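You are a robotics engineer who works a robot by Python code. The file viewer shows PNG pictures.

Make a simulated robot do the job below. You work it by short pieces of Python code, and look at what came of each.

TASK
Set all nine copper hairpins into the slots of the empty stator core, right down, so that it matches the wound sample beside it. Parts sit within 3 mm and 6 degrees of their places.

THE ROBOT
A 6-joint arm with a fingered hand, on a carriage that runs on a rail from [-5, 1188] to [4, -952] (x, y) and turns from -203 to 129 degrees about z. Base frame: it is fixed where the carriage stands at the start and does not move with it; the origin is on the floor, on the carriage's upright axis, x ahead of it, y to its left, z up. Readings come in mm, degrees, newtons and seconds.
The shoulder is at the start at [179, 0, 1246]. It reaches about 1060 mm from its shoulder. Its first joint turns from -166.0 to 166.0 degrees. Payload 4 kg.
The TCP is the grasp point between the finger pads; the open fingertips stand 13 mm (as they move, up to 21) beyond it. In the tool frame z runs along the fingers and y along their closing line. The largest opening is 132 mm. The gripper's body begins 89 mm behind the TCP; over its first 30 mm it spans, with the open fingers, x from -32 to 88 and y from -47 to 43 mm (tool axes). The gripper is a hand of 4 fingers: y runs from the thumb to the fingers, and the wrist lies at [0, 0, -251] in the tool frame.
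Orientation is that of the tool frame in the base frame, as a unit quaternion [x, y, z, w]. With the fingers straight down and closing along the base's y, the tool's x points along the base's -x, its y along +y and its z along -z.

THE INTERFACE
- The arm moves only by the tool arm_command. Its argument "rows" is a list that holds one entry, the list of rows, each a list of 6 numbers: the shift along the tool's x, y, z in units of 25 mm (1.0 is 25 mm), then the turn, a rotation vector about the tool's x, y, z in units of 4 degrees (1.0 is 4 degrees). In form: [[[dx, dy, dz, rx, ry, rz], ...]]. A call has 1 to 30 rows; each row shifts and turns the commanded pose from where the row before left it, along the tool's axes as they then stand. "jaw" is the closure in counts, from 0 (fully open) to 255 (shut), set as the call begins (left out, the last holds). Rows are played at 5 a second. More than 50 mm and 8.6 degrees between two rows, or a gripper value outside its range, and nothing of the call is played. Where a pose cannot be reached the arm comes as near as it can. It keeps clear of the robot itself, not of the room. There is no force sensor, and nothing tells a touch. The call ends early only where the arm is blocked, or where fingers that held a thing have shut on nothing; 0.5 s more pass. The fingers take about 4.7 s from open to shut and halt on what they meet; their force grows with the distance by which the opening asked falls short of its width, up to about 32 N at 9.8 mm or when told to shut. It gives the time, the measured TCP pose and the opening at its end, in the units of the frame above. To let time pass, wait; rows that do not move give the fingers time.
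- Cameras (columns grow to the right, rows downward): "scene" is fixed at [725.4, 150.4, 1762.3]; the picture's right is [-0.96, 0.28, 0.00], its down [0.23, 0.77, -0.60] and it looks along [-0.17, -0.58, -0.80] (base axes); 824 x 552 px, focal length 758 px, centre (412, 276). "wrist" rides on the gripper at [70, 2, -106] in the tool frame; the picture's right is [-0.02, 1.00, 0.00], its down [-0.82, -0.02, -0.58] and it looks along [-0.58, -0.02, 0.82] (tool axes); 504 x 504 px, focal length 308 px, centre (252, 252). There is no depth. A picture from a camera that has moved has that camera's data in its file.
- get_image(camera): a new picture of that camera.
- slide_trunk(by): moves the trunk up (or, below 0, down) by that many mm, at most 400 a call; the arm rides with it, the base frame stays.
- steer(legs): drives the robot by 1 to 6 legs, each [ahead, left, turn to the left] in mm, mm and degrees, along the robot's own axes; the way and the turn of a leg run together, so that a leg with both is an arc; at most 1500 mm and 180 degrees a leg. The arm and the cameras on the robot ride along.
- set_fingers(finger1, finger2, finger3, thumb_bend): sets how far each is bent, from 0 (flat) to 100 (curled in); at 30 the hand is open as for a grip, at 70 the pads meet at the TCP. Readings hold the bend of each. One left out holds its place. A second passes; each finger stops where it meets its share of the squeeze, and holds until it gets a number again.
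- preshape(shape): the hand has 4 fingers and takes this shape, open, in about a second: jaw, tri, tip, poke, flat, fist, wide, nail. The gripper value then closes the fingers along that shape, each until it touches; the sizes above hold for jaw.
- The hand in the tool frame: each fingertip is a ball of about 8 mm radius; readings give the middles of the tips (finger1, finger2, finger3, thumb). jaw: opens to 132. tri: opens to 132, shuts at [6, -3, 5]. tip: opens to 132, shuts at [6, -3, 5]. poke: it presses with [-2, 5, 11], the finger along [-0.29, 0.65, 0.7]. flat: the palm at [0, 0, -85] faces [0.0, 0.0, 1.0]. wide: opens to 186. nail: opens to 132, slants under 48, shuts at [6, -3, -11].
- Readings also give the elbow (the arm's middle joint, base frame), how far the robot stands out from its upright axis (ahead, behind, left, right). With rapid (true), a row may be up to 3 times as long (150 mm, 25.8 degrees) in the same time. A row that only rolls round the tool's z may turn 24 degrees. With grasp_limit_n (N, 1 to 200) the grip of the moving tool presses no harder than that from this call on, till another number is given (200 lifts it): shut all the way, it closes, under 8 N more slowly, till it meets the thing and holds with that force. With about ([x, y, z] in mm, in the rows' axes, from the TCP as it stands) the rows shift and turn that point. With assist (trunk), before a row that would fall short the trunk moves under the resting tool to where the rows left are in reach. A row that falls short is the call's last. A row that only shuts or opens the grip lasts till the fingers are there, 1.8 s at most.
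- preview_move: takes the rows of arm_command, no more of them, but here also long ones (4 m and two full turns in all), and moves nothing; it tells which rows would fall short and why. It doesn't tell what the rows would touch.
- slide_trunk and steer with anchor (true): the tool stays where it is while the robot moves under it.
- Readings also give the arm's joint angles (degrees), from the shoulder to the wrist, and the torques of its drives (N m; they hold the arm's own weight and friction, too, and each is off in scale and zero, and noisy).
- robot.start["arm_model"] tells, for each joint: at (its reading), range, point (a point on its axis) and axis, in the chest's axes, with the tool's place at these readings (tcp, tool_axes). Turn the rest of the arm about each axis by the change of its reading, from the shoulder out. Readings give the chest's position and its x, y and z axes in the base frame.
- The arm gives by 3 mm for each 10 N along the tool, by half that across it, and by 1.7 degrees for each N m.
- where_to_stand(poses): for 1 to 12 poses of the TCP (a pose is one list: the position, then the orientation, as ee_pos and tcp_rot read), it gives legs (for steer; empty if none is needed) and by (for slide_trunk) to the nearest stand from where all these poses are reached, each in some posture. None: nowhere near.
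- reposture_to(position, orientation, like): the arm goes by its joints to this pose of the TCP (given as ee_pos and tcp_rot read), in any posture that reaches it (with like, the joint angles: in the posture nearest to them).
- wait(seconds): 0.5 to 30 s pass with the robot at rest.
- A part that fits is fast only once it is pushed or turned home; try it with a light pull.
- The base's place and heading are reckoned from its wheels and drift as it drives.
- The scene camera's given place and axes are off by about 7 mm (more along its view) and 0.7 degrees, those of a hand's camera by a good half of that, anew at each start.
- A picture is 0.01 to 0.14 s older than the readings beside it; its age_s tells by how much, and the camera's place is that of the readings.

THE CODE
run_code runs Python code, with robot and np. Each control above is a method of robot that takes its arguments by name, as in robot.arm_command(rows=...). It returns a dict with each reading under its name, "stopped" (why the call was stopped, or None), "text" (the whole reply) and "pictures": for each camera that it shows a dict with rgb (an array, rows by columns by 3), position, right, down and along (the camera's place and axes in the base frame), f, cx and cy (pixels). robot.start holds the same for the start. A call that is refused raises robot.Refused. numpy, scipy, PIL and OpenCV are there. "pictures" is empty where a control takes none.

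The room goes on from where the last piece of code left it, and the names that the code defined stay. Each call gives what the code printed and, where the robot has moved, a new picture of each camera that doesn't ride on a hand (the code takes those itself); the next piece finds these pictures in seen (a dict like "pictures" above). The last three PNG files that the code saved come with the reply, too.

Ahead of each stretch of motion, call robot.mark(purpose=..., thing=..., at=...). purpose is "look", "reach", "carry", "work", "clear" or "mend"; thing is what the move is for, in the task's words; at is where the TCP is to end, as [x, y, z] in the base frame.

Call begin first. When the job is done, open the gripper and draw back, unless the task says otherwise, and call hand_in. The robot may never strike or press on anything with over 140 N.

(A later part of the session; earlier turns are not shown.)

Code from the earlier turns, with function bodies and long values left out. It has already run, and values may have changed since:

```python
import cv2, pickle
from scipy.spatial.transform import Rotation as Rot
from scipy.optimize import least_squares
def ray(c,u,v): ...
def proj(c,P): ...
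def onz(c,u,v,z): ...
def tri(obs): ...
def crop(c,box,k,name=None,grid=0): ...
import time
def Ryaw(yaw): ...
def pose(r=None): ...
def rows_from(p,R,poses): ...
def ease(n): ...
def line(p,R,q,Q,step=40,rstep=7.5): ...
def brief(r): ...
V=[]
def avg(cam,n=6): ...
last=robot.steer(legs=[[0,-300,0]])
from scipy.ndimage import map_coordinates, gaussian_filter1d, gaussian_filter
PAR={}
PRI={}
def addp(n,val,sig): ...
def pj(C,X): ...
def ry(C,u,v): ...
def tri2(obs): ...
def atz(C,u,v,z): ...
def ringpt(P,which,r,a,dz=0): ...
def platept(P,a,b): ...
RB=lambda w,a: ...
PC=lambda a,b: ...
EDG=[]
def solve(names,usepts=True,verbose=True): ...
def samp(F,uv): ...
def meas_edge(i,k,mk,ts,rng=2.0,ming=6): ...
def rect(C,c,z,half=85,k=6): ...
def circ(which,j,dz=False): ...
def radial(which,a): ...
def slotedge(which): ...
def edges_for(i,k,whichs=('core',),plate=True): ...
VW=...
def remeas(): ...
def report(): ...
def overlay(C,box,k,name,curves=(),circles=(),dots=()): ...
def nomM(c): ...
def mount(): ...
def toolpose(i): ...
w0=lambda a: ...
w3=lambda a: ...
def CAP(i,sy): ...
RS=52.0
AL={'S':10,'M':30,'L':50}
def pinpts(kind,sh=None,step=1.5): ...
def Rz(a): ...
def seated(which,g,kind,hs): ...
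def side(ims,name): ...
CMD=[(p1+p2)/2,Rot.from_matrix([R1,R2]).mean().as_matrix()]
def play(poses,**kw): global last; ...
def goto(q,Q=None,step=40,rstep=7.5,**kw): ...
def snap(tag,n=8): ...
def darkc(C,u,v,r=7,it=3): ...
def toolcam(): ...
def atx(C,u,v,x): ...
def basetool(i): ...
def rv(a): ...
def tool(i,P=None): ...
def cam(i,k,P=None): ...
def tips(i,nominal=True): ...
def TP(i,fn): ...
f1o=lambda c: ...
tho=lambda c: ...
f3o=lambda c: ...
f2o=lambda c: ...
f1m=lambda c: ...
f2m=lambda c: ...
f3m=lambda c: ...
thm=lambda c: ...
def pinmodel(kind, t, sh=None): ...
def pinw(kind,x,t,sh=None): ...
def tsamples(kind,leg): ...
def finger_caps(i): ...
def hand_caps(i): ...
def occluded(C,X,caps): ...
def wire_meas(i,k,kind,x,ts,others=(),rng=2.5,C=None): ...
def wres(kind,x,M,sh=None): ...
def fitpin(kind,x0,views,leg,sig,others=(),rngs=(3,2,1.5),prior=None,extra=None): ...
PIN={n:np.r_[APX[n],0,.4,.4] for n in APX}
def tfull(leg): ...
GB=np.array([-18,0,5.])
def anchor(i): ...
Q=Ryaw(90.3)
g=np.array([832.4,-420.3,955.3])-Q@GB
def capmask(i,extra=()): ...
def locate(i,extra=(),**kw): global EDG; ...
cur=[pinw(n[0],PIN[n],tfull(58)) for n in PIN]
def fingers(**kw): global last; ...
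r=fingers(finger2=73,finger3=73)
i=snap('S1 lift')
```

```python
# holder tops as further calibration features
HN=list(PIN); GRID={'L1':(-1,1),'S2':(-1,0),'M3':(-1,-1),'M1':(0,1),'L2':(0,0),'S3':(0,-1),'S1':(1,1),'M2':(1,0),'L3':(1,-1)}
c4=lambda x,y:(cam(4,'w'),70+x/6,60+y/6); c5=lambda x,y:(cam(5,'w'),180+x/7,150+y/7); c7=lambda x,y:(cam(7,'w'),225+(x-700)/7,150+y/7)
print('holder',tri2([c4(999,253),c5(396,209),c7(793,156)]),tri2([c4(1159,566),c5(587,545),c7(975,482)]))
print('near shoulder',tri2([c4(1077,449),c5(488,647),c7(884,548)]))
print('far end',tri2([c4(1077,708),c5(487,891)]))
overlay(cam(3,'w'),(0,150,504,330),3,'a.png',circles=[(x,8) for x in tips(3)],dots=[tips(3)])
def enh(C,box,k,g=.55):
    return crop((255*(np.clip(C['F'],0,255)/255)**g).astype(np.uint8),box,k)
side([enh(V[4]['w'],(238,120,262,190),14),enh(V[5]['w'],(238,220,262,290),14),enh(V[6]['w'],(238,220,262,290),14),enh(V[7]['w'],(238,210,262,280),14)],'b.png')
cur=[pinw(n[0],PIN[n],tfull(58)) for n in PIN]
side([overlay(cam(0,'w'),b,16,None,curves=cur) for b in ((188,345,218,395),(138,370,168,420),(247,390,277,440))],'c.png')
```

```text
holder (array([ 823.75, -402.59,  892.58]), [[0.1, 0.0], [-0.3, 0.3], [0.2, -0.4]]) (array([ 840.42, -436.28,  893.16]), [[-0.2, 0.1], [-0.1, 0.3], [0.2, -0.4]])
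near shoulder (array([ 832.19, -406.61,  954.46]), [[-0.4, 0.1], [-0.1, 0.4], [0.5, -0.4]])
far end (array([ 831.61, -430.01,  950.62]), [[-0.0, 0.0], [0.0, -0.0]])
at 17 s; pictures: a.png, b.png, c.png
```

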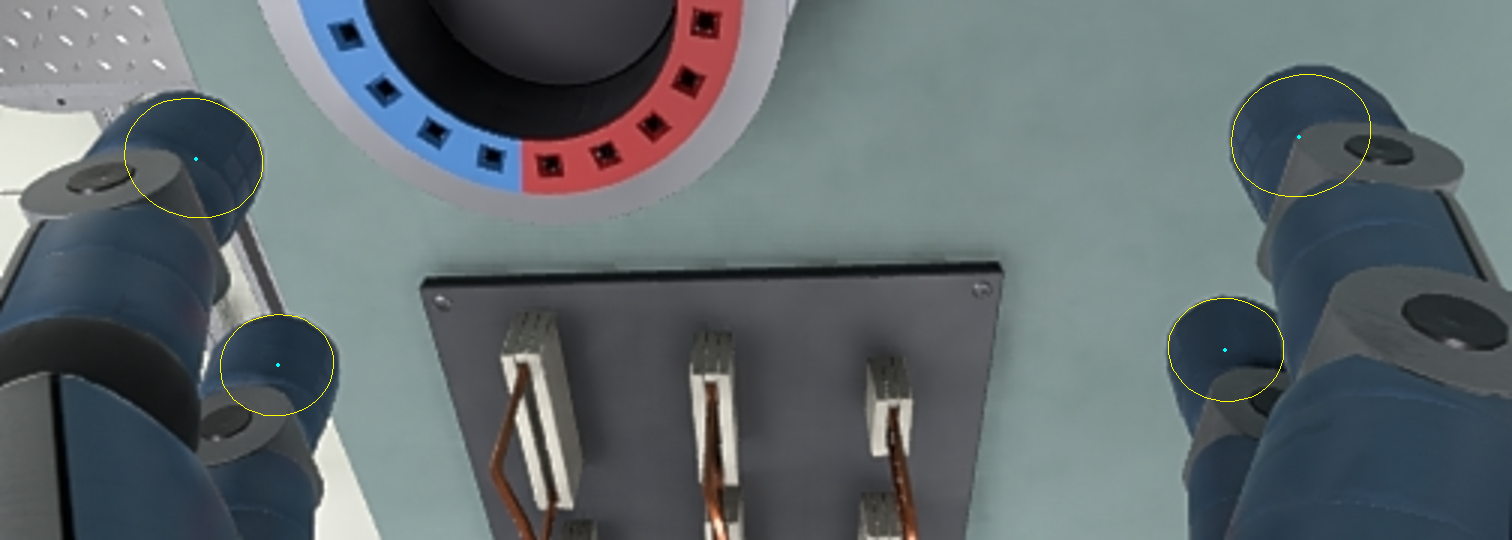

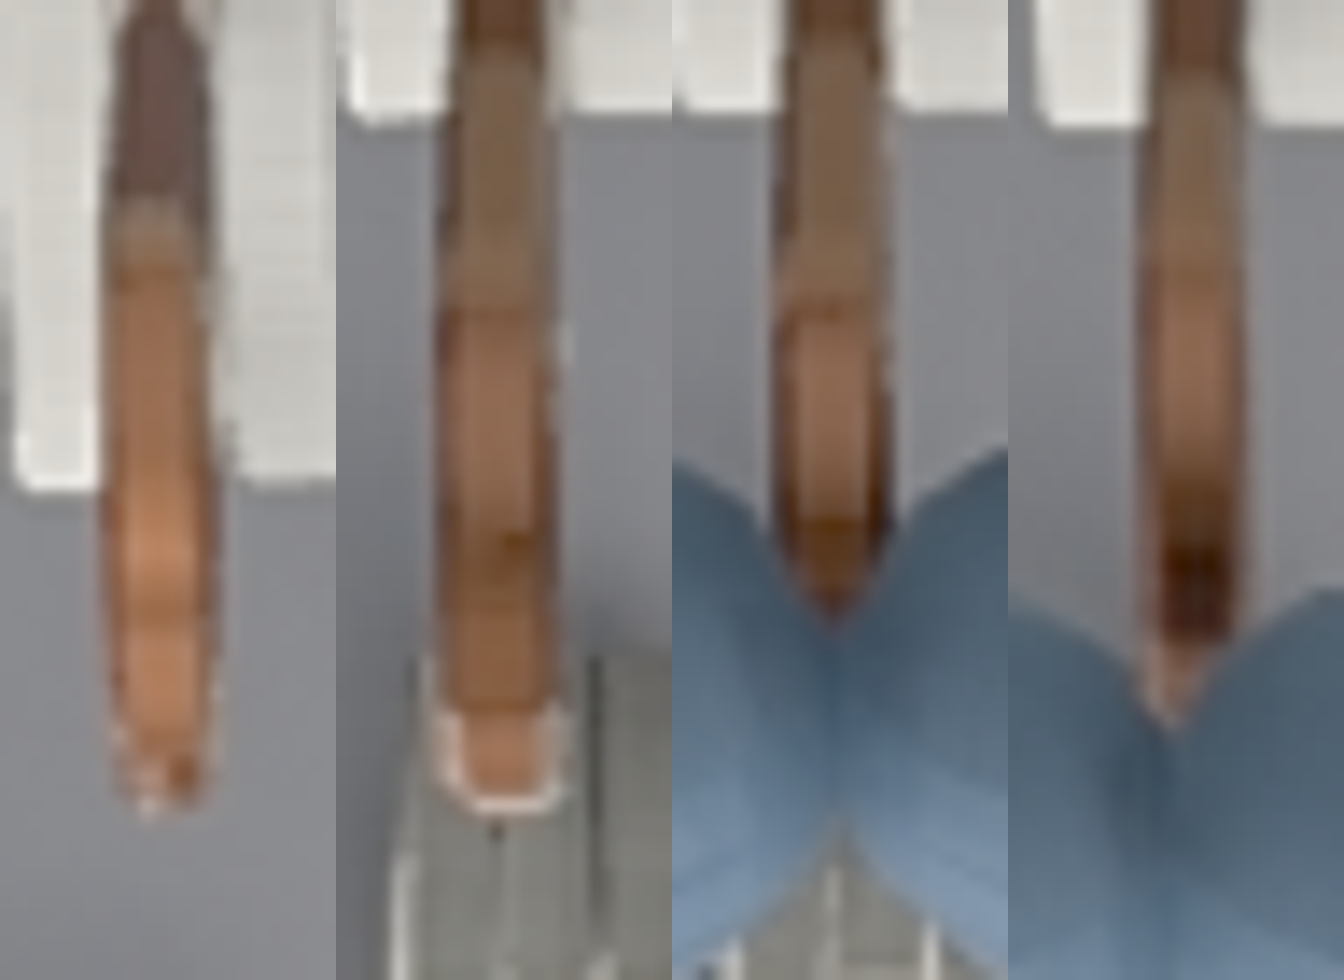

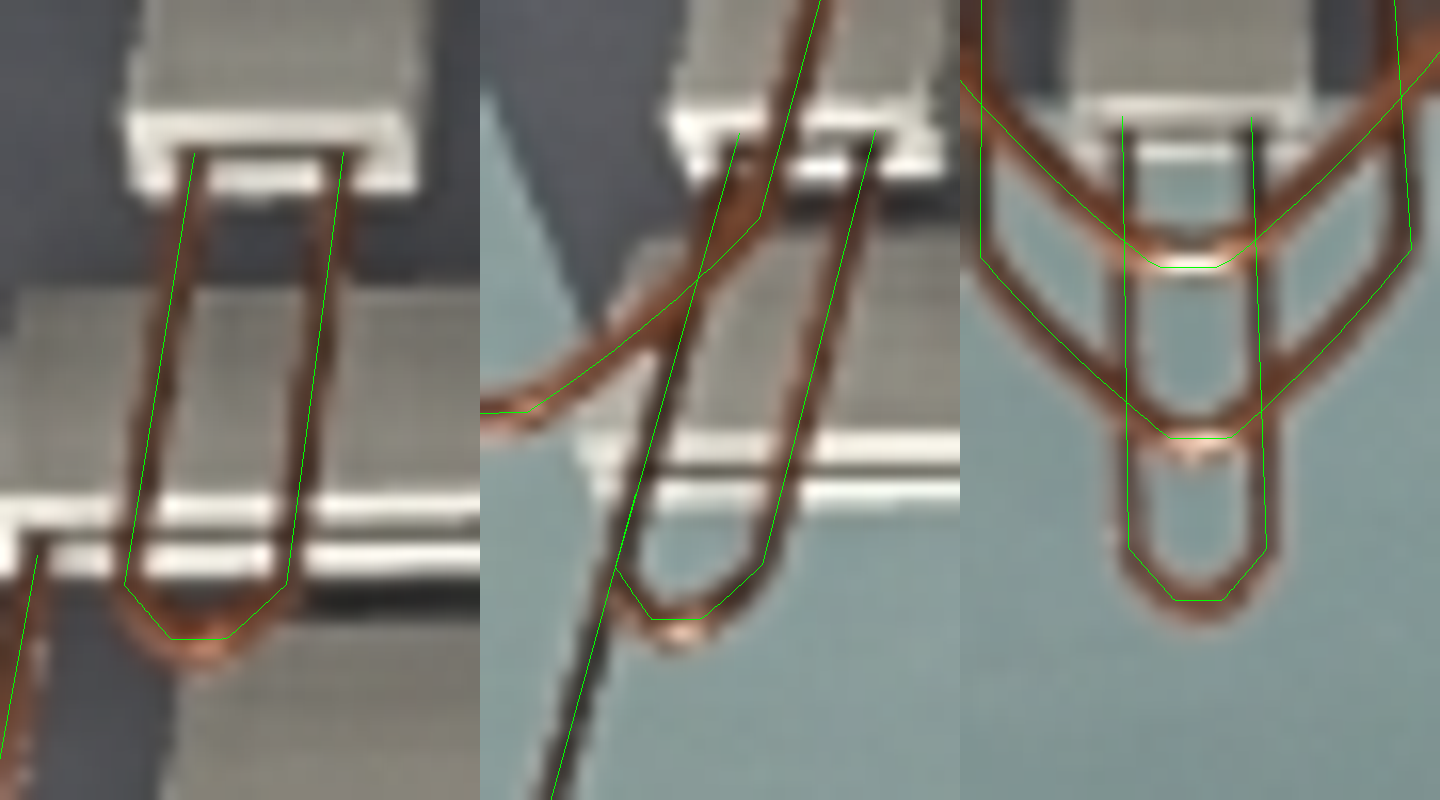

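```python
g=np.array([831.8,-401.7,959.0])
robot.mark(purpose='mend',thing='small copper hairpin',at=g.tolist())
play([(CMD[0].copy(),CMD[1])]+line(CMD[0],CMD[1],g+[.5,.4,-.5],CMD[1],step=6),jaw=205)
i=snap('S1 at2'); locate(i)
side([overlay(cam(j,'w'),(215,150,285,300),7,None,circles=[(x,8) for x in tips(j)],dots=[tips(j),PIN['S1'][:3]]) for j in (5,8)],'a.png')
```

```text
t 18.0 pos [ 830.3 -400.5  960.1] yaw 90.24 z [ 0.08 -0.08] grip 23.1 stop None j [8.9, 55.1, 0.0, 81.2, -0.1, 43.7, -9.2]
   read-cmd [-2.   0.8  1.6] [-0.08 -0.08 -0.06] tips [[17.9, 20.9, 6.1], [-17.9, 21.8, 6.1], [-18.3, -20.9, 6.0], [18.5, -19.8, 6.7]]
view 8 camtool-cmd [-2.17 -0.91  1.85] [-0.1  -0.07  0.09]
cost 2.185053389282942 29
n8 [-0.0, 0.023, -0.041, 0.006, 0.007, 0.004] +- [0.5, 0.466, 0.384, 0.062, 0.075, 0.079]
8 w py-1 23 -0.02 0.17 | 
tool [ 830.24 -401.08  960.15] -cmd [-2.06  0.22  1.65] [-0.08 -0.07  0.01]
at 18 s; pictures: scene, a.png
```

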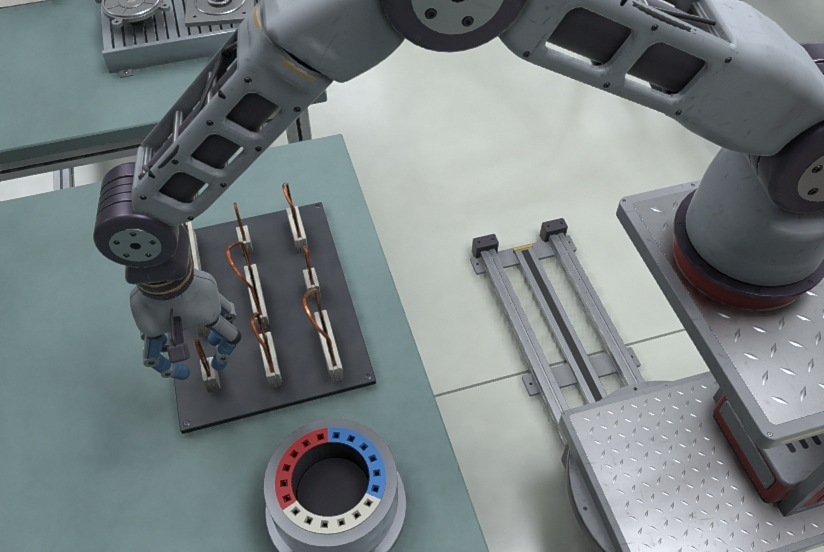

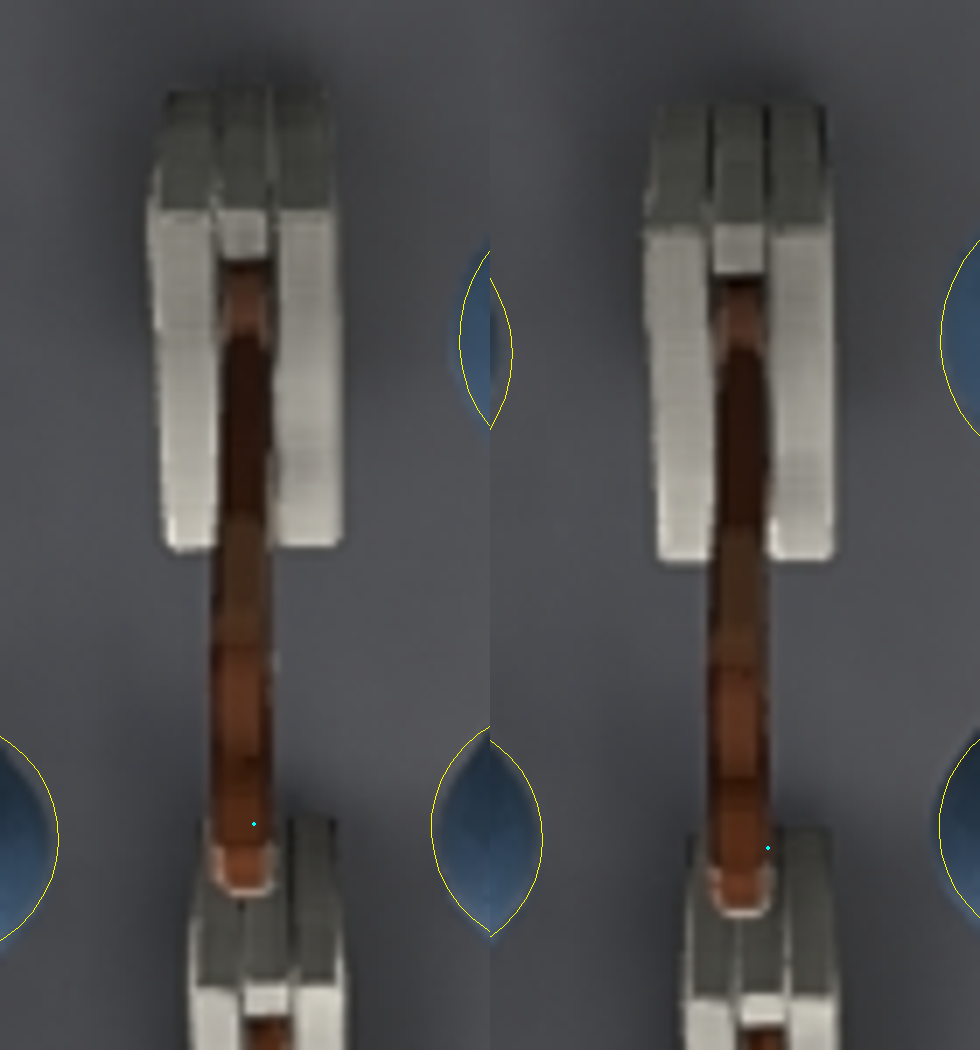

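```python
addp('hold',[80,108,16.6,15.7,33,0,0],[2,2,2,2,3,1,1])
def holdpt(P,n,a,b):
    h=P['hold']; c=P['plate']; gi,gj=GRID[n]; L=2*RS*np.sin(np.radians(AL[n[0]]))+h[3]
    a,b=np.broadcast_arrays(np.atleast_1d(a)*h[2]/2+gi*h[0]+h[5],np.atleast_1d(b)*L/2+gj*h[1]+h[6]); t=np.radians(c[3])
    return np.stack([c[0]+a*np.cos(t)-b*np.sin(t),c[1]+a*np.sin(t)+b*np.cos(t),c[2]+h[4]+0*a],1)
GI=np.array([GRID[n] for n in HN]); GL=np.array([2*RS*np.sin(np.radians(AL[n[0]])) for n in HN])
def holdedge(P,t):
    k=np.floor(t).astype(int); u=2*(t-k-.5); n=k//4; sd=k%4; h=P['hold']; c=P['plate']
    a=np.where(sd==0,1,np.where(sd==1,-1,u))*h[2]/2+GI[n,0]*h[0]+h[5]; b=np.where(sd==2,1,np.where(sd==3,-1,u))*(GL[n]+h[3])/2+GI[n,1]*h[1]+h[6]; th=np.radians(c[3])
    return np.stack([c[0]+a*np.cos(th)-b*np.sin(th),c[1]+a*np.sin(th)+b*np.cos(th),c[2]+h[4]+0*a],1)
HT=np.concatenate([np.r_[4*n+np.linspace(.1,.9,8),4*n+1+np.linspace(.1,.9,8),4*n+2+np.array([.12,.2,.27,.73,.8,.88]),4*n+3+np.array([.12,.2,.27,.73,.8,.88])] for n in range(9)])
def edges_for(i,k,whichs=('core',),plate=True,wide=1):
    E=[]
    def add(name,mk,ts,sg,rng=1.5,**kw):
        e=meas_edge(i,k,mk,np.asarray(ts,float),rng=rng*wide,**kw)
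        if e is not None: E.append(e+(sg,name))
    C=cam(i,k)
    for wh in whichs:
        c=ringpt(PAR,wh,0,0)[0]; d=C['o']-c
        A=np.arange(0,360,3.)
        add(wh+'in',circ(wh,1),A,.5,ming=12)
        if wh=='core':
            add(wh+'grey',circ(wh,2,True),A,.8,ming=10)
            if np.linalg.norm(d)/C['f']<1.25 and wide==1: add('slots',slotedge(wh),(np.arange(72)[:,None]+[.35,.65]).ravel(),.6,rng=1.2)
        for a in (0,120,240): add(wh+'rad',radial(wh,a),np.arange(47,59,2),.3)
    if plate:
        t=np.linspace(-.95,.95,40)
        for sgn in (-1,1):
            for nm,mk,nrm in (('px',lambda P,t,s=sgn:platept(P,s,t),np.array([sgn,0,0])),('py',lambda P,t,s=sgn:platept(P,t,s),np.array([0,sgn,0]))):
                d=C['o']-mk(PAR,np.array([0.]))[0]; f=d@nrm/np.linalg.norm(d)
                if f<0 or (f>.4 and wide==1): add(nm+str(sgn),mk,t,.6,rng=1.2)
        if np.linalg.norm(C['o']-PAR['plate'][:3])/C['f']<1.9: add('hold',holdedge,HT,.6,rng=1.2,ming=14)
    return E
NS=[.8,.8,.8,.09,.09,.09]
for i in range(len(V)): PRI['n%d'%i]=(np.zeros(6),np.array(NS))
def locate(i,extra=(),verbose=True,**kw):
    PRI['n%d'%i]=(np.zeros(6),np.array(NS))
    V[i]['wmask']=capmask(i,extra); VW[i,'w']=kw; keep=list(EDG)
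    for it,wd in enumerate((3,2,1,1)):
        EDG[:]=edges_for(i,'w',wide=wd,**kw); solve(['n%d'%i],usepts=False,verbose=it==3 and verbose)
    if verbose: report()
    EDG[:]=keep
    p,R=tool(i); print('tool',p,'-cmd',p-V[i]['cmd'][0],np.degrees(Rot.from_matrix(R@V[i]['cmd'][1].T).as_rotvec()))
EDG[:]=edges_for(0,'s')+edges_for(3,'w'); solve(['hold'],usepts=False)
for i in range(4,9): locate(i,verbose=False)
t0=time.time()
for it in range(2):
    remeas(); o=solve(list(PAR),verbose=it==1)
print(time.time()-t0)
report()
for i in range(3,9): print(i,tool(i)[0],'read-true',pose(V[i]['r'])[0]-tool(i)[0],toolpose(i)[0]-tool(i)[0],'chest',V[i]['r']['chest position'], 'true-cmd',tool(i)[0]-V[i]['cmd'][0] if i>3 else '')
print(toolcam()['o'])
```

```text
cost 142.9486019758387 1516
hold [79.758, 107.71, 17.204, 15.991, 32.14, -0.12, 0.029] +- [0.097, 0.137, 0.133, 0.197, 0.341, 0.067, 0.329]
tool [ 831.17 -439.07 1000.47] -cmd [ 0.62  1.15 -0.89] [-0.02 -0.13 -0.14]
tool [ 831.65 -402.69  961.26] -cmd [-0.66 -0.39  0.96] [ 0.01 -0.09  0.04]
tool [ 831.91 -402.51  961.92] -cmd [-0.39 -0.21  1.62] [-0.03 -0.15  0.08]
tool [ 830.74 -402.71  973.91] -cmd [-1.56 -0.41  1.61] [-0.02 -0.13  0.06]
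tool [ 831.21 -401.46  960.59] -cmd [-1.09 -0.16  2.09] [-0.   -0.07  0.07]
cost 434.3086469916936 3633
wm [1.548, -1.593, -3.397, -0.225, -0.07, -0.117] +- [0.164, 1.783, 2.506, 0.048, 0.055, 0.062]
sm [2.831, -4.92, 16.218, 0.351, 0.003, -0.122] +- [1.195, 2.095, 3.478, 0.055, 0.069, 0.071]
wi [0.0, -0.0] +- [0.001, 0.0]
si [0.002, 0.0] +- [0.003, 0.001]
drift [0.85, -1.192, 0.025] +- [0.743, 1.203, 0.065]
n0 [-0.125, 0.183, 0.176, 0.01, -0.002, -0.018] +- [0.686, 0.678, 0.539, 0.059, 0.058, 0.06]
n1 [0.096, 0.276, -0.296, -0.022, 0.026, 0.083] +- [0.581, 0.546, 0.496, 0.056, 0.068, 0.06]
n2 [0.09, -0.507, 0.139, -0.118, 0.053, 0.0] +- [0.667, 0.665, 0.406, 0.048, 0.063, 0.056]
n3 [1.095, -0.172, -0.645, -0.021, -0.022, -0.052] +- [0.441, 0.425, 0.345, 0.044, 0.054, 0.044]
core [711.221, -208.949, 940.515, -99.595] +- [0.438, 0.577, 3.057, 0.09]
rad [61.786, 43.546, 74.528, 3.374, 51.847, 7.772] +- [0.136, 0.065, 0.118, 0.129, 0.097, 0.094]
samp [789.725, 70.953, -99.618] +- [0.755, 0.793, 0.112]
plate [752.335, -528.166, 859.675, 0.268, 259.145, 338.065] +- [0.416, 0.525, 3.065, 0.079, 0.393, 0.551]
n4 [-1.001, -0.114, -0.238, -0.019, -0.005, -0.044] +- [0.359, 0.358, 0.336, 0.05, 0.059, 0.044]
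cap [8.623, -16.357, 70.07, -16.958, -70.393, -11.254, 36.422, -14.734, -30.521, 0.144] +- [0.459, 3.042, 0.218, 3.058, 0.374, 3.04, 0.139, 3.06, 0.233, 0.282]
n5 [-0.626, 0.038, 0.096, 0.023, 0.023, 0.073] +- [0.353, 0.353, 0.362, 0.05, 0.067, 0.048]
n6 [-0.408, 0.287, -0.266, -0.011, 0.029, -0.003] +- [0.356, 0.352, 0.365, 0.051, 0.07, 0.048]
n7 [0.103, 0.356, 0.964, 0.024, 0.012, 0.047] +- [0.358, 0.354, 0.362, 0.052, 0.066, 0.049]
n8 [0.846, -0.268, 0.083, 0.042, -0.002, 0.01] +- [0.356, 0.357, 0.361, 0.05, 0.067, 0.048]
hold [79.726, 107.738, 17.051, 15.981, 32.204, -0.077, 0.261] +- [0.131, 0.185, 0.067, 0.122, 0.226, 0.084, 0.219]
12.586742401123047
0 s corein 120 0.03 0.16 | 0 s coregrey 105 0.09 0.15 | 0 s slots 139 -0.01 0.23 | 0 s corerad 6 0.28 0.10 | 0 s corerad 6 -0.06 0.06 | 0 s corerad 6 0.01 0.19 | 0 s px-1 40 0.04 0.12 | 0 s py-1 36 -0.00 0.15 | 0 s px1 40 -0.16 0.21 | 0 s py1 40 0.02 0.16 | 0 s hold 232 -0.04 0.19 | 0 w corein 43 0.03 0.09 | 0 w coregrey 47 -0.17 0.42 | 0 w corerad 4 0.77 0.11 | 0 w px-1 40 0.04 0.26 | 0 w py-1 34 -0.08 0.12 | 0 w px1 20 0.01 0.43 | 0 w py1 40 0.16 0.15 | 1 w corein 120 0.08 0.15 | 1 w coregrey 107 -0.09 0.15 | 1 w corerad 6 0.26 0.19 | 1 w corerad 6 -0.11 0.10 | 1 w corerad 6 0.09 0.07 | 1 w sampin 33 0.03 0.14 | 1 w samprad 4 0.10 0.08 | 1 w px1 3 -0.16 0.01 | 1 w py1 29 0.07 0.12 | 2 w corein 119 0.09 0.13 | 2 w coregrey 116 -0.14 0.16 | 2 w corerad 6 0.26 0.13 | 2 w corerad 6 0.01 0.04 | 2 w corerad 6 0.01 0.08 | 2 w sampin 99 -0.10 0.20 | 2 w samprad 6 0.06 0.14 | 2 w samprad 6 -0.01 0.11 | 2 w samprad 6 0.02 0.05 | 2 w px-1 35 0.04 0.14 | 2 w px1 38 -0.04 0.18 | 2 w py1 22 0.01 0.19 | 3 w corein 120 -0.02 0.13 | 3 w coregrey 91 0.10 0.30 | 3 w slots 135 -0.09 0.34 | 3 w corerad 6 0.29 0.03 | 3 w corerad 6 -0.14 0.13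 | 3 w corerad 6 0.03 0.05 | 3 w px-1 40 -0.01 0.12 | 3 w py-1 29 -0.08 0.18 | 3 w px1 40 0.00 0.21 | 3 w py1 40 0.01 0.13 | 3 w hold 220 -0.00 0.20 | 4 w px-1 6 0.12 0.10 | 4 w py-1 22 -0.08 0.20 | 4 w px1 23 -0.17 0.20 | 4 w py1 32 -0.05 0.13 | 4 w hold 147 0.01 0.28 | 5 w py-1 23 -0.02 0.25 | 5 w px1 25 -0.00 0.24 | 5 w hold 134 0.01 0.18 | 6 w py-1 21 -0.03 0.26 | 6 w px1 24 0.06 0.26 | 6 w hold 118 -0.02 0.27 | 7 w px-1 3 -0.04 0.05 | 7 w py-1 19 -0.03 0.21 | 7 w px1 24 0.05 0.23 | 7 w hold 120 0.01 0.27 | 8 w py-1 25 -0.06 0.24 | 8 w px1 26 0.05 0.24 | 8 w hold 132 0.01 0.25 | 
3 [ 775.59 -204.29 1089.89] read-true [-1.09  0.79  0.91] [-1.1  -0.98  0.15] chest [179.5, -298.2, 1246.5] true-cmd 
4 [ 830.95 -439.13  999.97] read-true [ 0.95 -0.27  0.33] [1.1  0.83 0.07] chest [180.0, -296.6, 1245.6] true-cmd [ 0.4   1.09 -1.38]
5 [ 831.46 -402.62  960.88] read-true [0.64 0.42 0.02] [ 0.59 -0.89 -0.3 ] chest [180.0, -296.7, 1245.6] true-cmd [-0.85 -0.32  0.58]
6 [ 831.78 -402.4   961.61] read-true [ 0.62 -0.4   0.29] [ 0.01 -0.07  0.23] chest [180.0, -296.6, 1245.6] true-cmd [-0.53 -0.09  1.31]
7 [ 830.6  -402.62  973.55] read-true [-0.4  -0.48 -1.25] [ 0.45 -0.13 -0.44] chest [180.0, -296.6, 1245.6] true-cmd [-1.7  -0.32  1.25]
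8 [ 831.09 -401.37  960.27] read-true [-0.79  0.87 -0.17] [-0.96 -0.84  0.08] chest [180.0, -296.6, 1245.6] true-cmd [-1.21 -0.07  1.77]
[  72.84    3.71 -108.42]
at 18 s; pictures: none, as the robot has not moved
```

```python
robot.mark(purpose='mend',thing='small copper hairpin',at=[831.4,-401.7,958.7])
goto(CMD[0]+[.3,-.3,-1.8])
r=fingers(finger2=70,finger3=70)
i=snap('S1 grip2'); locate(i,verbose=False)
side([enh(V[j]['w'],(220,170,280,300),7) for j in (6,8,9)],'a.png')
```

```text
t 18.6 pos [ 831.4 -402.4  959.4] yaw 90.24 z [ 0.08 -0.08] grip 23.1 stop None j [9.0, 55.3, 0.0, 81.0, -0.1, 43.7, -9.3]
   read-cmd [-1.2 -0.8  2.7] [-0.08 -0.08 -0.06] tips [[17.9, 20.9, 6.1], [-17.9, 21.8, 6.1], [-18.3, -20.9, 6.0], [18.5, -19.8, 6.7]]
t 19.8 pos [ 831.5 -402.3  959.4] yaw 90.24 z [0.16 0.  ] grip 26.0 stop None j [9.0, 55.3, 0.0, 81.0, -0.1, 43.7, -9.3]
   bend [62.0, 70.0, 70.0, 63.0] tips [[18.7, 22.1, 5.3], [-18.0, 8.1, 6.7], [-18.1, -7.5, 6.4], [18.5, -19.8, 6.7]]
view 9 camtool-cmd [-1.52 -1.24  3.26] [-0.11 -0.19  0.02]
tool [ 831.61 -402.52  959.4 ] -cmd [-0.99 -0.92  2.7 ] [-0.03 -0.17  0.02]
at 20 s; pictures: scene, a.png
```

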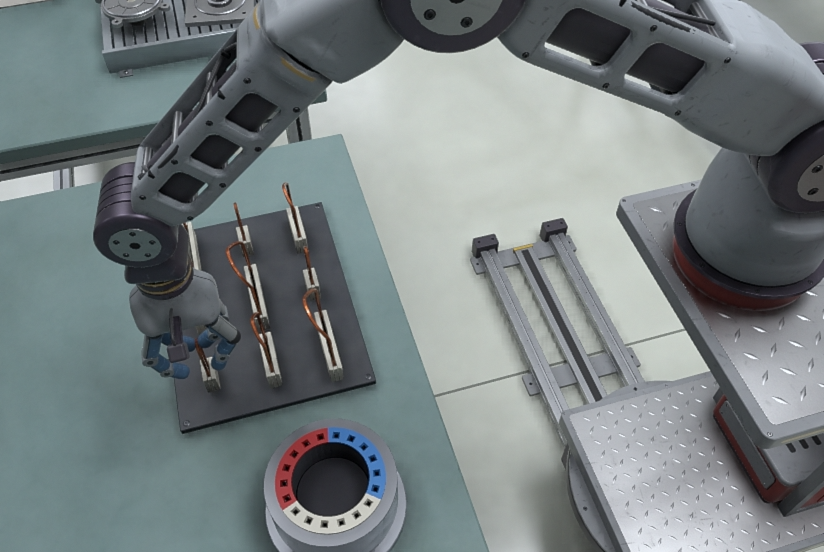

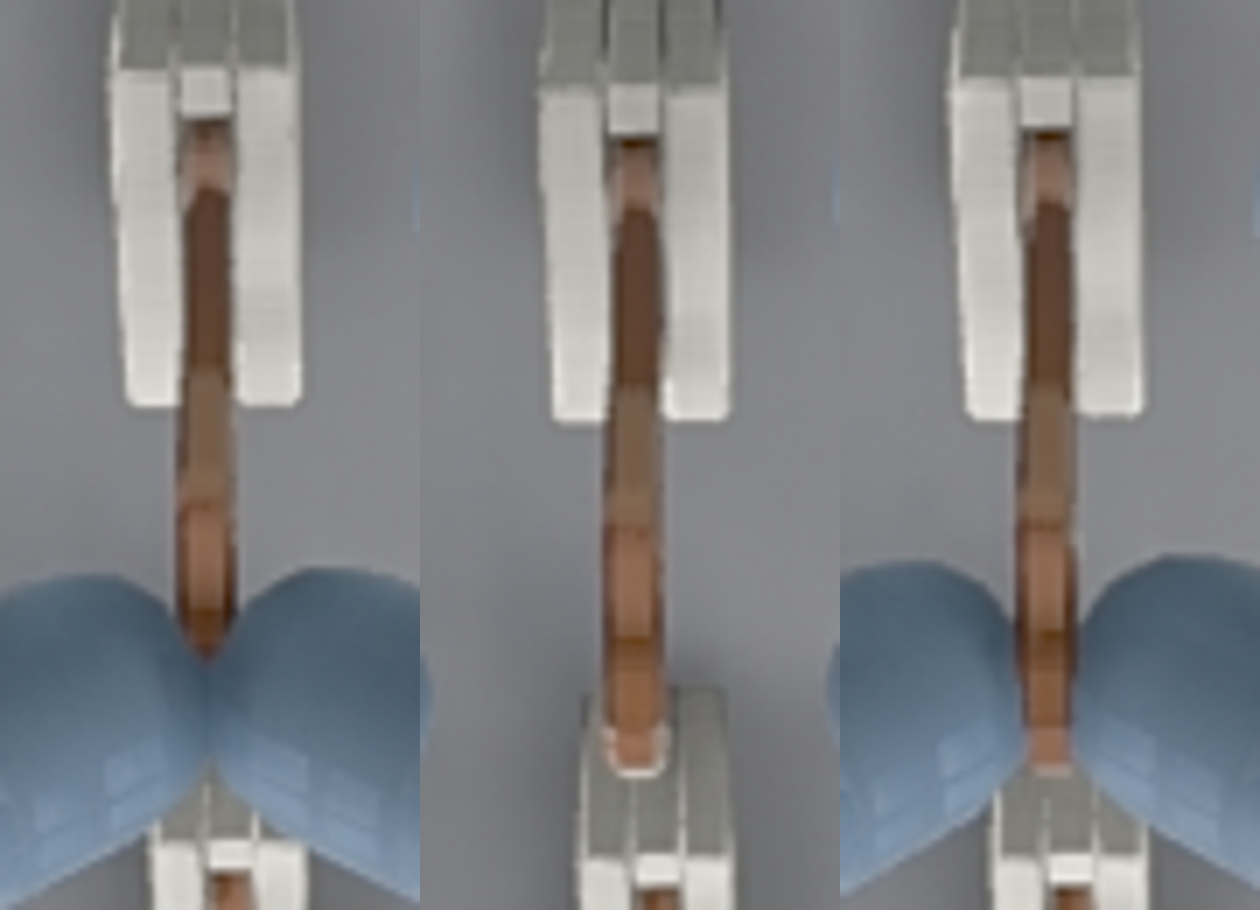

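```python
anchor(9)
robot.mark(purpose='carry',thing='small copper hairpin',at=(CMD[0]+[0,0,20]).round(1).tolist())
goto(CMD[0]+[0,0,20],step=8)
i=snap('S1 lift2'); locate(i,verbose=False)
side([enh(V[j]['w'],(220,150,280,300),7) for j in (9,10)],'a.png')
side([crop(V[j]['s'],(165,300,235,400),7) for j in (9,10)],'b.png')
```

```text
t 20.8 pos [ 832.5 -403.3  977.7] yaw 90.24 z [0.16 0.  ] grip 26.0 stop None j [9.0, 53.6, 0.0, 81.1, -0.1, 45.2, -9.3]
   read-cmd [ 0.89 -0.78 -1.7 ] [ 0.03  0.01 -0.08] tips [[18.7, 22.1, 5.3], [-18.0, 8.1, 6.7], [-18.1, -7.5, 6.4], [18.5, -19.8, 6.7]]
view 10 camtool-cmd [-1.2  -0.7  -1.05] [-0.07  0.06  0.07]
tool [ 831.78 -402.63  977.57] -cmd [ 0.16 -0.11 -1.83] [-0.02  0.01  0.01]
at 21 s; pictures: scene, a.png, b.png
```

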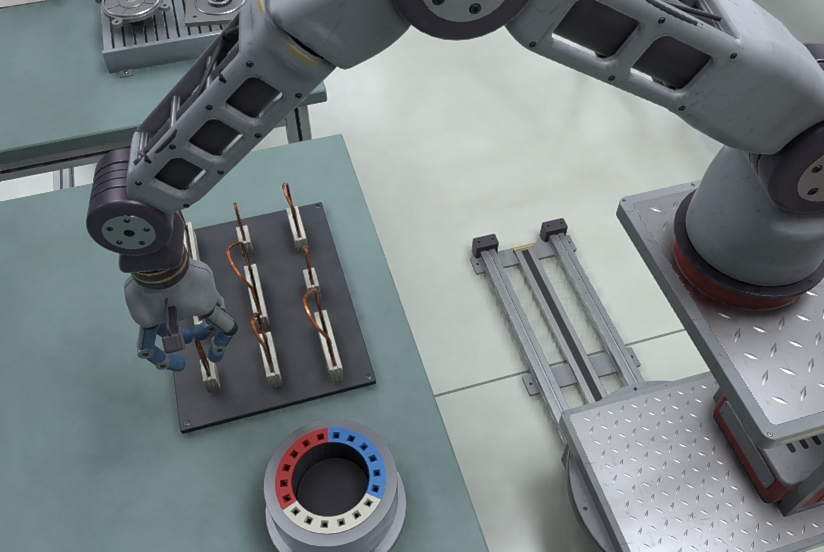

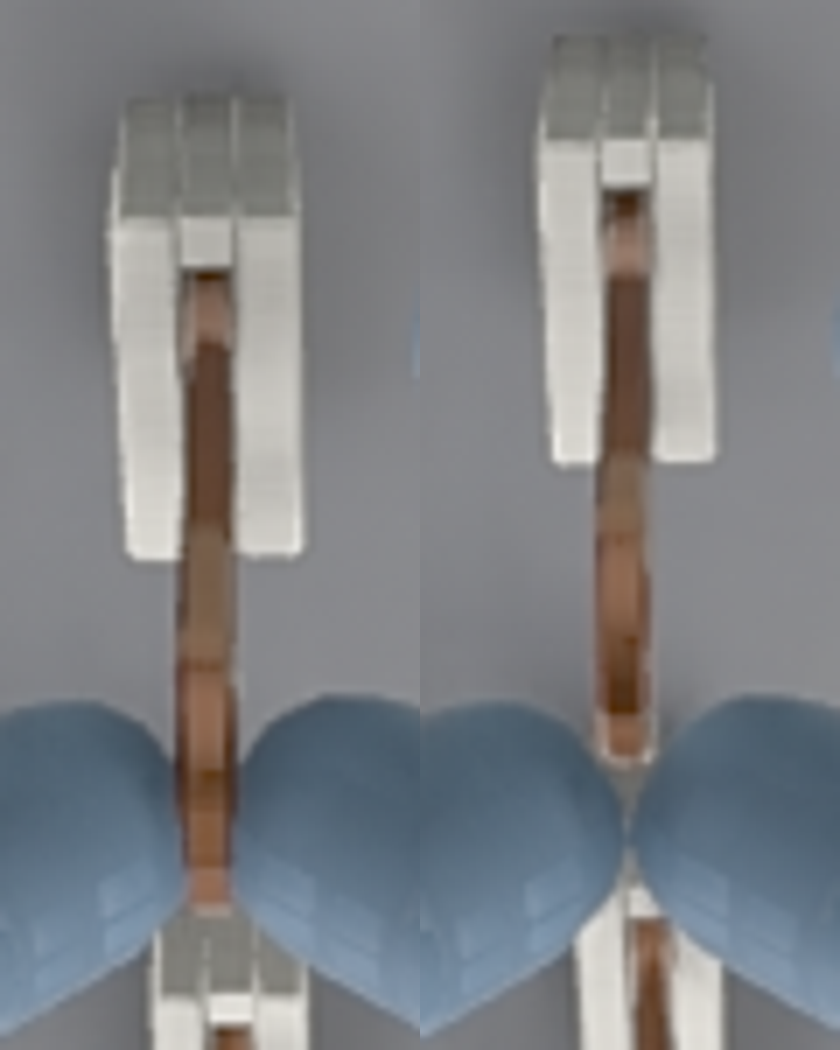

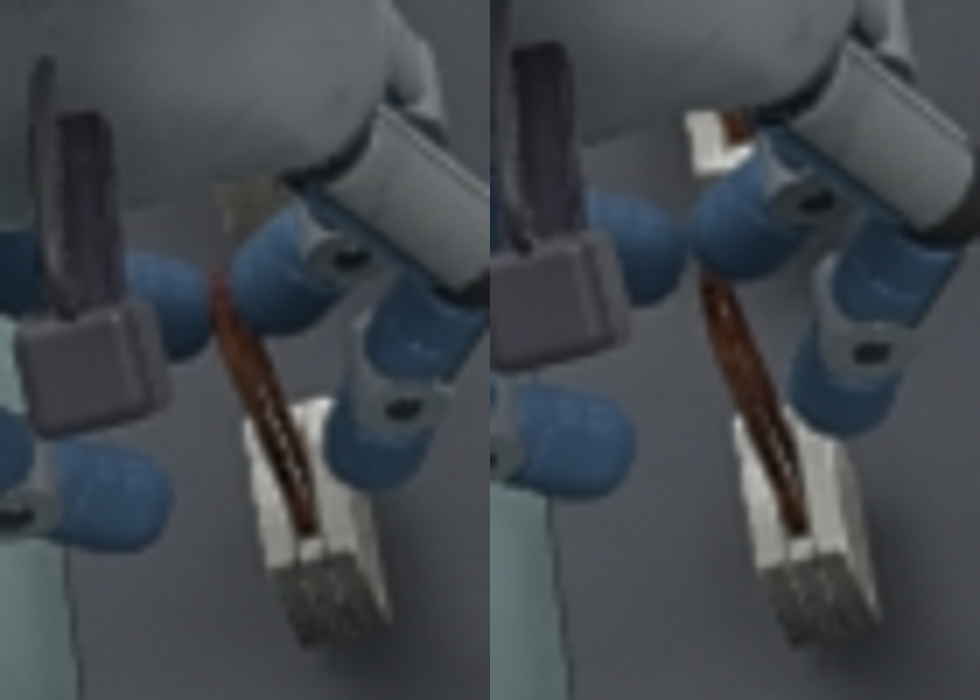

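```python
def shift(A,B,box):
    a=(A@[.3,.59,.11]); b=(B@[.3,.59,.11]); a=gaussian_filter(a,.7); b=gaussian_filter(b,.7)
    y,x=np.mgrid[box[1]:box[3],box[0]:box[2]]
    o=least_squares(lambda p:(map_coordinates(b,[y+p[1],x+p[0]],order=3)*p[2]+p[3]-a[y,x]).ravel(),[0.01,0.01,1,0],diff_step=None)
    return o.x[:2]
for j in (6,7,9,10):
    C=cam(j,'w'); print(j,np.round([darkc(C,188,277),darkc(C,310,276)],2).tolist(),V[j]['r']['joint torques'])
for j in (5,8): print(j,V[j]['r']['joint torques'])
print('fingers 9->10',shift(V[9]['w']['F'],V[10]['w']['F'],(178,268,200,286)),shift(V[9]['w']['F'],V[10]['w']['F'],(298,268,322,286)))
for j in (4,5,6,7,8,9,10): print('pin in scene vs view2',j,shift(V[2]['s']['F'],V[j]['s']['F'],(196,350,206,356)))
side([enh(V[j]['w'],(170,240,330,310),8) for j in (9,)],'a.png')
side([enh(V[j]['w'],(170,240,330,310),8) for j in (10,)],'b.png')
D=np.clip(128+4*(V[9]['w']['F']-V[10]['w']['F']),0,255).astype(np.uint8); crop(D,(120,160,380,340),5,'c.png')
print(last['text'])
```

```text
6 [[190.36, 277.65], [308.05, 275.79]] [-0.54, -21.12, -0.01, -5.21, -0.11, -0.01, 0.06]
7 [[192.26, 278.17], [306.13, 276.38]] [-0.85, -22.24, -0.36, -6.25, 0.08, 0.06, -0.03]
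9 [[190.32, 277.02], [308.05, 275.18]] [-1.05, -21.71, -0.44, -5.46, -0.1, 0.12, -0.03]
10 [[191.21, 277.09], [307.25, 275.32]] [-0.51, -21.67, 0.17, -5.96, -0.04, 0.08, 0.01]
5 [-1.18, -21.29, 0.18, -6.21, 0.02, -0.05, -0.01]
8 [-0.73, -21.48, 0.19, -6.04, -0.07, -0.09, 0.08]
fingers 9->10 [0.83 0.18] [-0.79  0.14]
pin in scene vs view2 4 [0.06 0.16]
pin in scene vs view2 5 [-0.15 -0.1 ]
pin in scene vs view2 6 [-0.72 -0.57]
pin in scene vs view2 7 [-0.03  0.26]
pin in scene vs view2 8 [-0.26 -0.03]
pin in scene vs view2 9 [-0.72 -0.95]
pin in scene vs view2 10 [0.28 0.64]
time: 20.8
ee_pos: [832.5, -403.3, 977.7]
tcp_rot: [0.706, 0.709, 0.001, 0.001]
grip_width: 26.0
shape: fingers
bend: [62.0, 70.0, 70.0, 63.0]
fingertips: [[18.7, 22.1, 5.3], [-18.0, 8.1, 6.7], [-18.1, -7.5, 6.4], [18.5, -19.8, 6.7]]
joint angles: [9.0, 53.6, 0.0, 81.1, -0.1, 45.2, -9.3]
joint torques: [-0.51, -21.67, 0.17, -5.96, -0.04, 0.08, 0.01]
elbow: [540.4, -351.2, 1465.8]
joints allow a turn about the tool's z of: [180.0, -160.0]
trunk travel left (down, up): [-560.0, 68.0]
robot x, y, heading: [1.2, -295.7, -0.1]
stands out: [891.0, 300.0, 1717.0, 885.0]
chest position: [180.0, -296.6, 1245.6]
chest axes: [[1.0, -0.0014, 0.0], [0.0014, 1.0, 0.0], [0.0, 0.0, 1.0]]
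at 21 s; pictures: a.png, b.png, c.png
```

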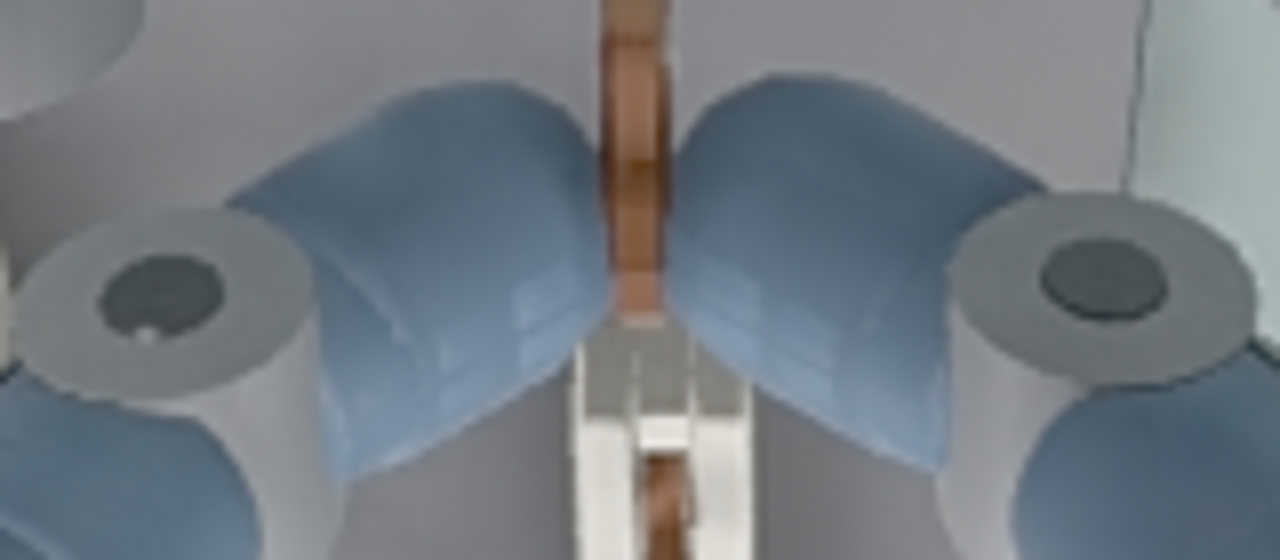

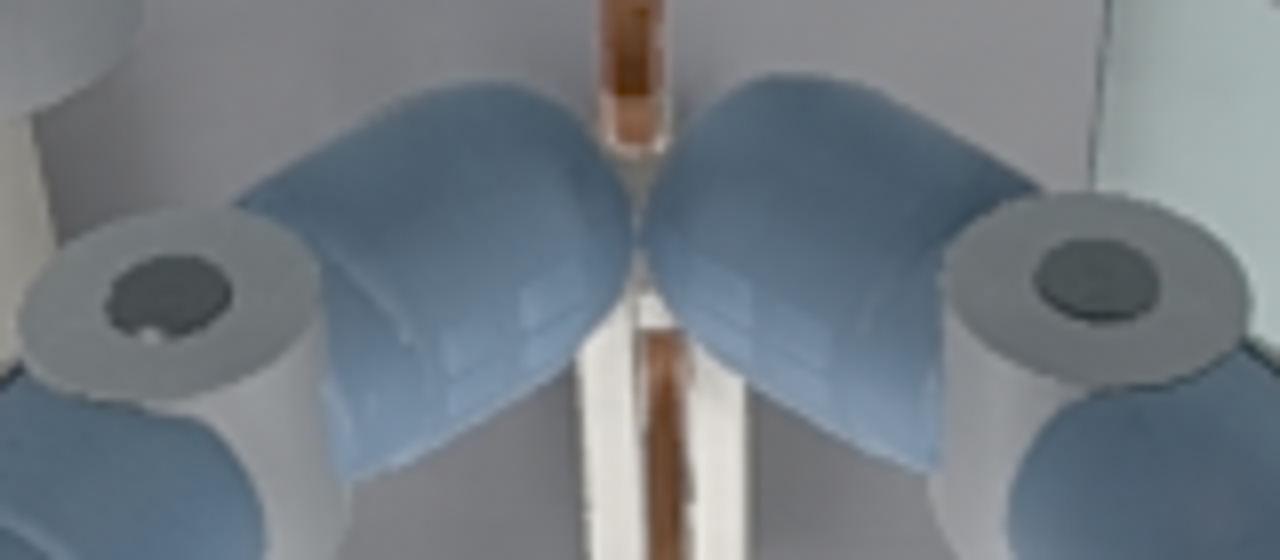

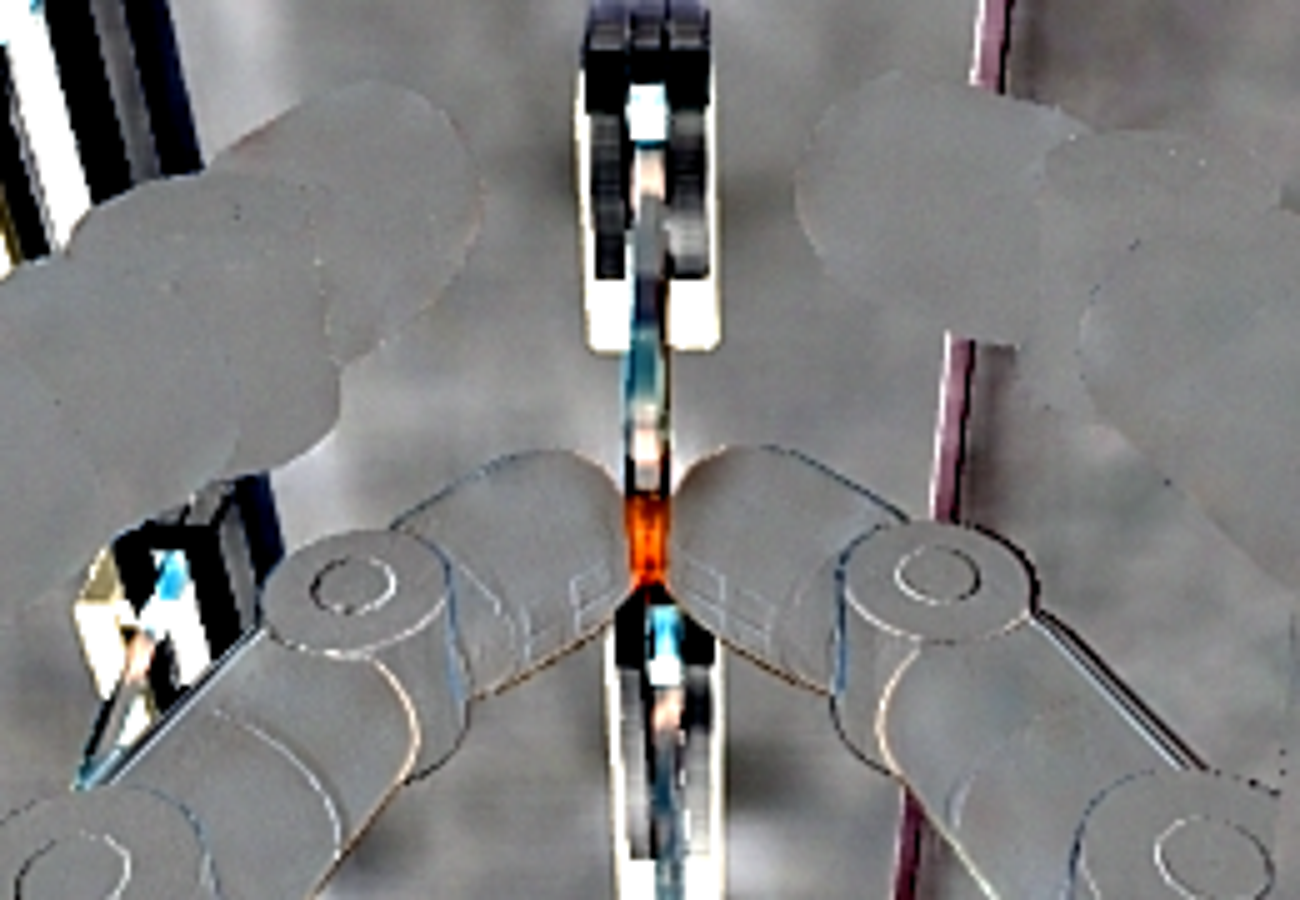

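```python
robot.mark(purpose='mend',thing='small copper hairpin',at=[831.6,-402,958.4])
play([(CMD[0].copy(),CMD[1])]+line(CMD[0],CMD[1],CMD[0]+[0,.5,-20.7],CMD[1],step=8),jaw=220)
i=snap('S1 at3'); locate(i,verbose=False)
play([(CMD[0].copy(),CMD[1])],jaw=255)
print(last['text'])
i=snap('S1 grip3'); locate(i,verbose=False)
side([enh(V[j]['w'],(220,170,280,310),7) for j in (9,11,12)],'a.png')
side([crop(V[j]['s'],(165,300,235,400),7) for j in (9,11,12)],'b.png')
side([enh(V[j]['w'],(170,240,330,310),8) for j in (12,)],'c.png')
```

```text
t 22.2 pos [ 831.4 -401.   956.9] yaw 90.24 z [ 0.08 -0.08] grip 16.7 stop None j [9.0, 55.4, 0.0, 81.2, -0.1, 43.4, -9.3]
   read-cmd [-0.21  1.02 -1.8 ] [-0.05  0.09 -0.08] tips [[18.2, 18.1, 5.1], [-18.5, 16.6, 5.7], [-17.7, -17.0, 6.1], [18.4, -17.6, 6.7]]
view 11 camtool-cmd [-0.79 -1.05 -1.32] [-0.1  -0.06 -0.02]
tool [ 830.63 -402.27  957.03] -cmd [-0.98 -0.25 -1.68] [-0.01  0.04 -0.01]
t 23.6 pos [ 831.4 -401.   957.1] yaw 90.24 z [ 0.08 -0.08] grip 0.0 stop None j [9.0, 55.3, 0.0, 81.2, -0.1, 43.4, -9.3]
   read-cmd [-0.21  1.02 -1.6 ] [-0.05  0.09 -0.08] tips [[18.1, 5.6, 3.9], [-18.2, 5.9, 4.6], [-18.2, -3.5, 2.7], [18.0, -4.5, 4.5]]
time: 23.6
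ee_pos: [831.4, -401.0, 957.1]
tcp_rot: [0.706, 0.709, 0.0, 0.001]
grip_width: 0.0
shape: jaw
bend: [72.0, 71.0, 72.0, 72.0]
fingertips: [[18.1, 5.6, 3.9], [-18.2, 5.9, 4.6], [-18.2, -3.5, 2.7], [18.0, -4.5, 4.5]]
joint angles: [9.0, 55.3, 0.0, 81.2, -0.1, 43.4, -9.3]
joint torques: [-0.63, -21.7, -0.19, -5.86, -0.13, 0.02, 0.05]
elbow: [546.9, -353.3, 1453.0]
joints allow a turn about the tool's z of: [180.0, -160.0]
trunk travel left (down, up): [-560.0, 68.0]
robot x, y, heading: [1.2, -295.7, -0.1]
stands out: [885.0, 300.0, 1717.0, 885.0]
chest position: [180.0, -296.6, 1245.6]
chest axes: [[1.0, -0.0014, 0.0], [0.0014, 1.0, 0.0], [0.0, 0.0, 1.0]]
view 12 camtool-cmd [-0.76 -1.04 -1.13] [-0.09 -0.08 -0.02]
tool [ 830.71 -402.19  957.36] -cmd [-0.9  -0.17 -1.34] [-0.02  0.05 -0.02]
at 24 s; pictures: scene, a.png, b.png, c.png
```

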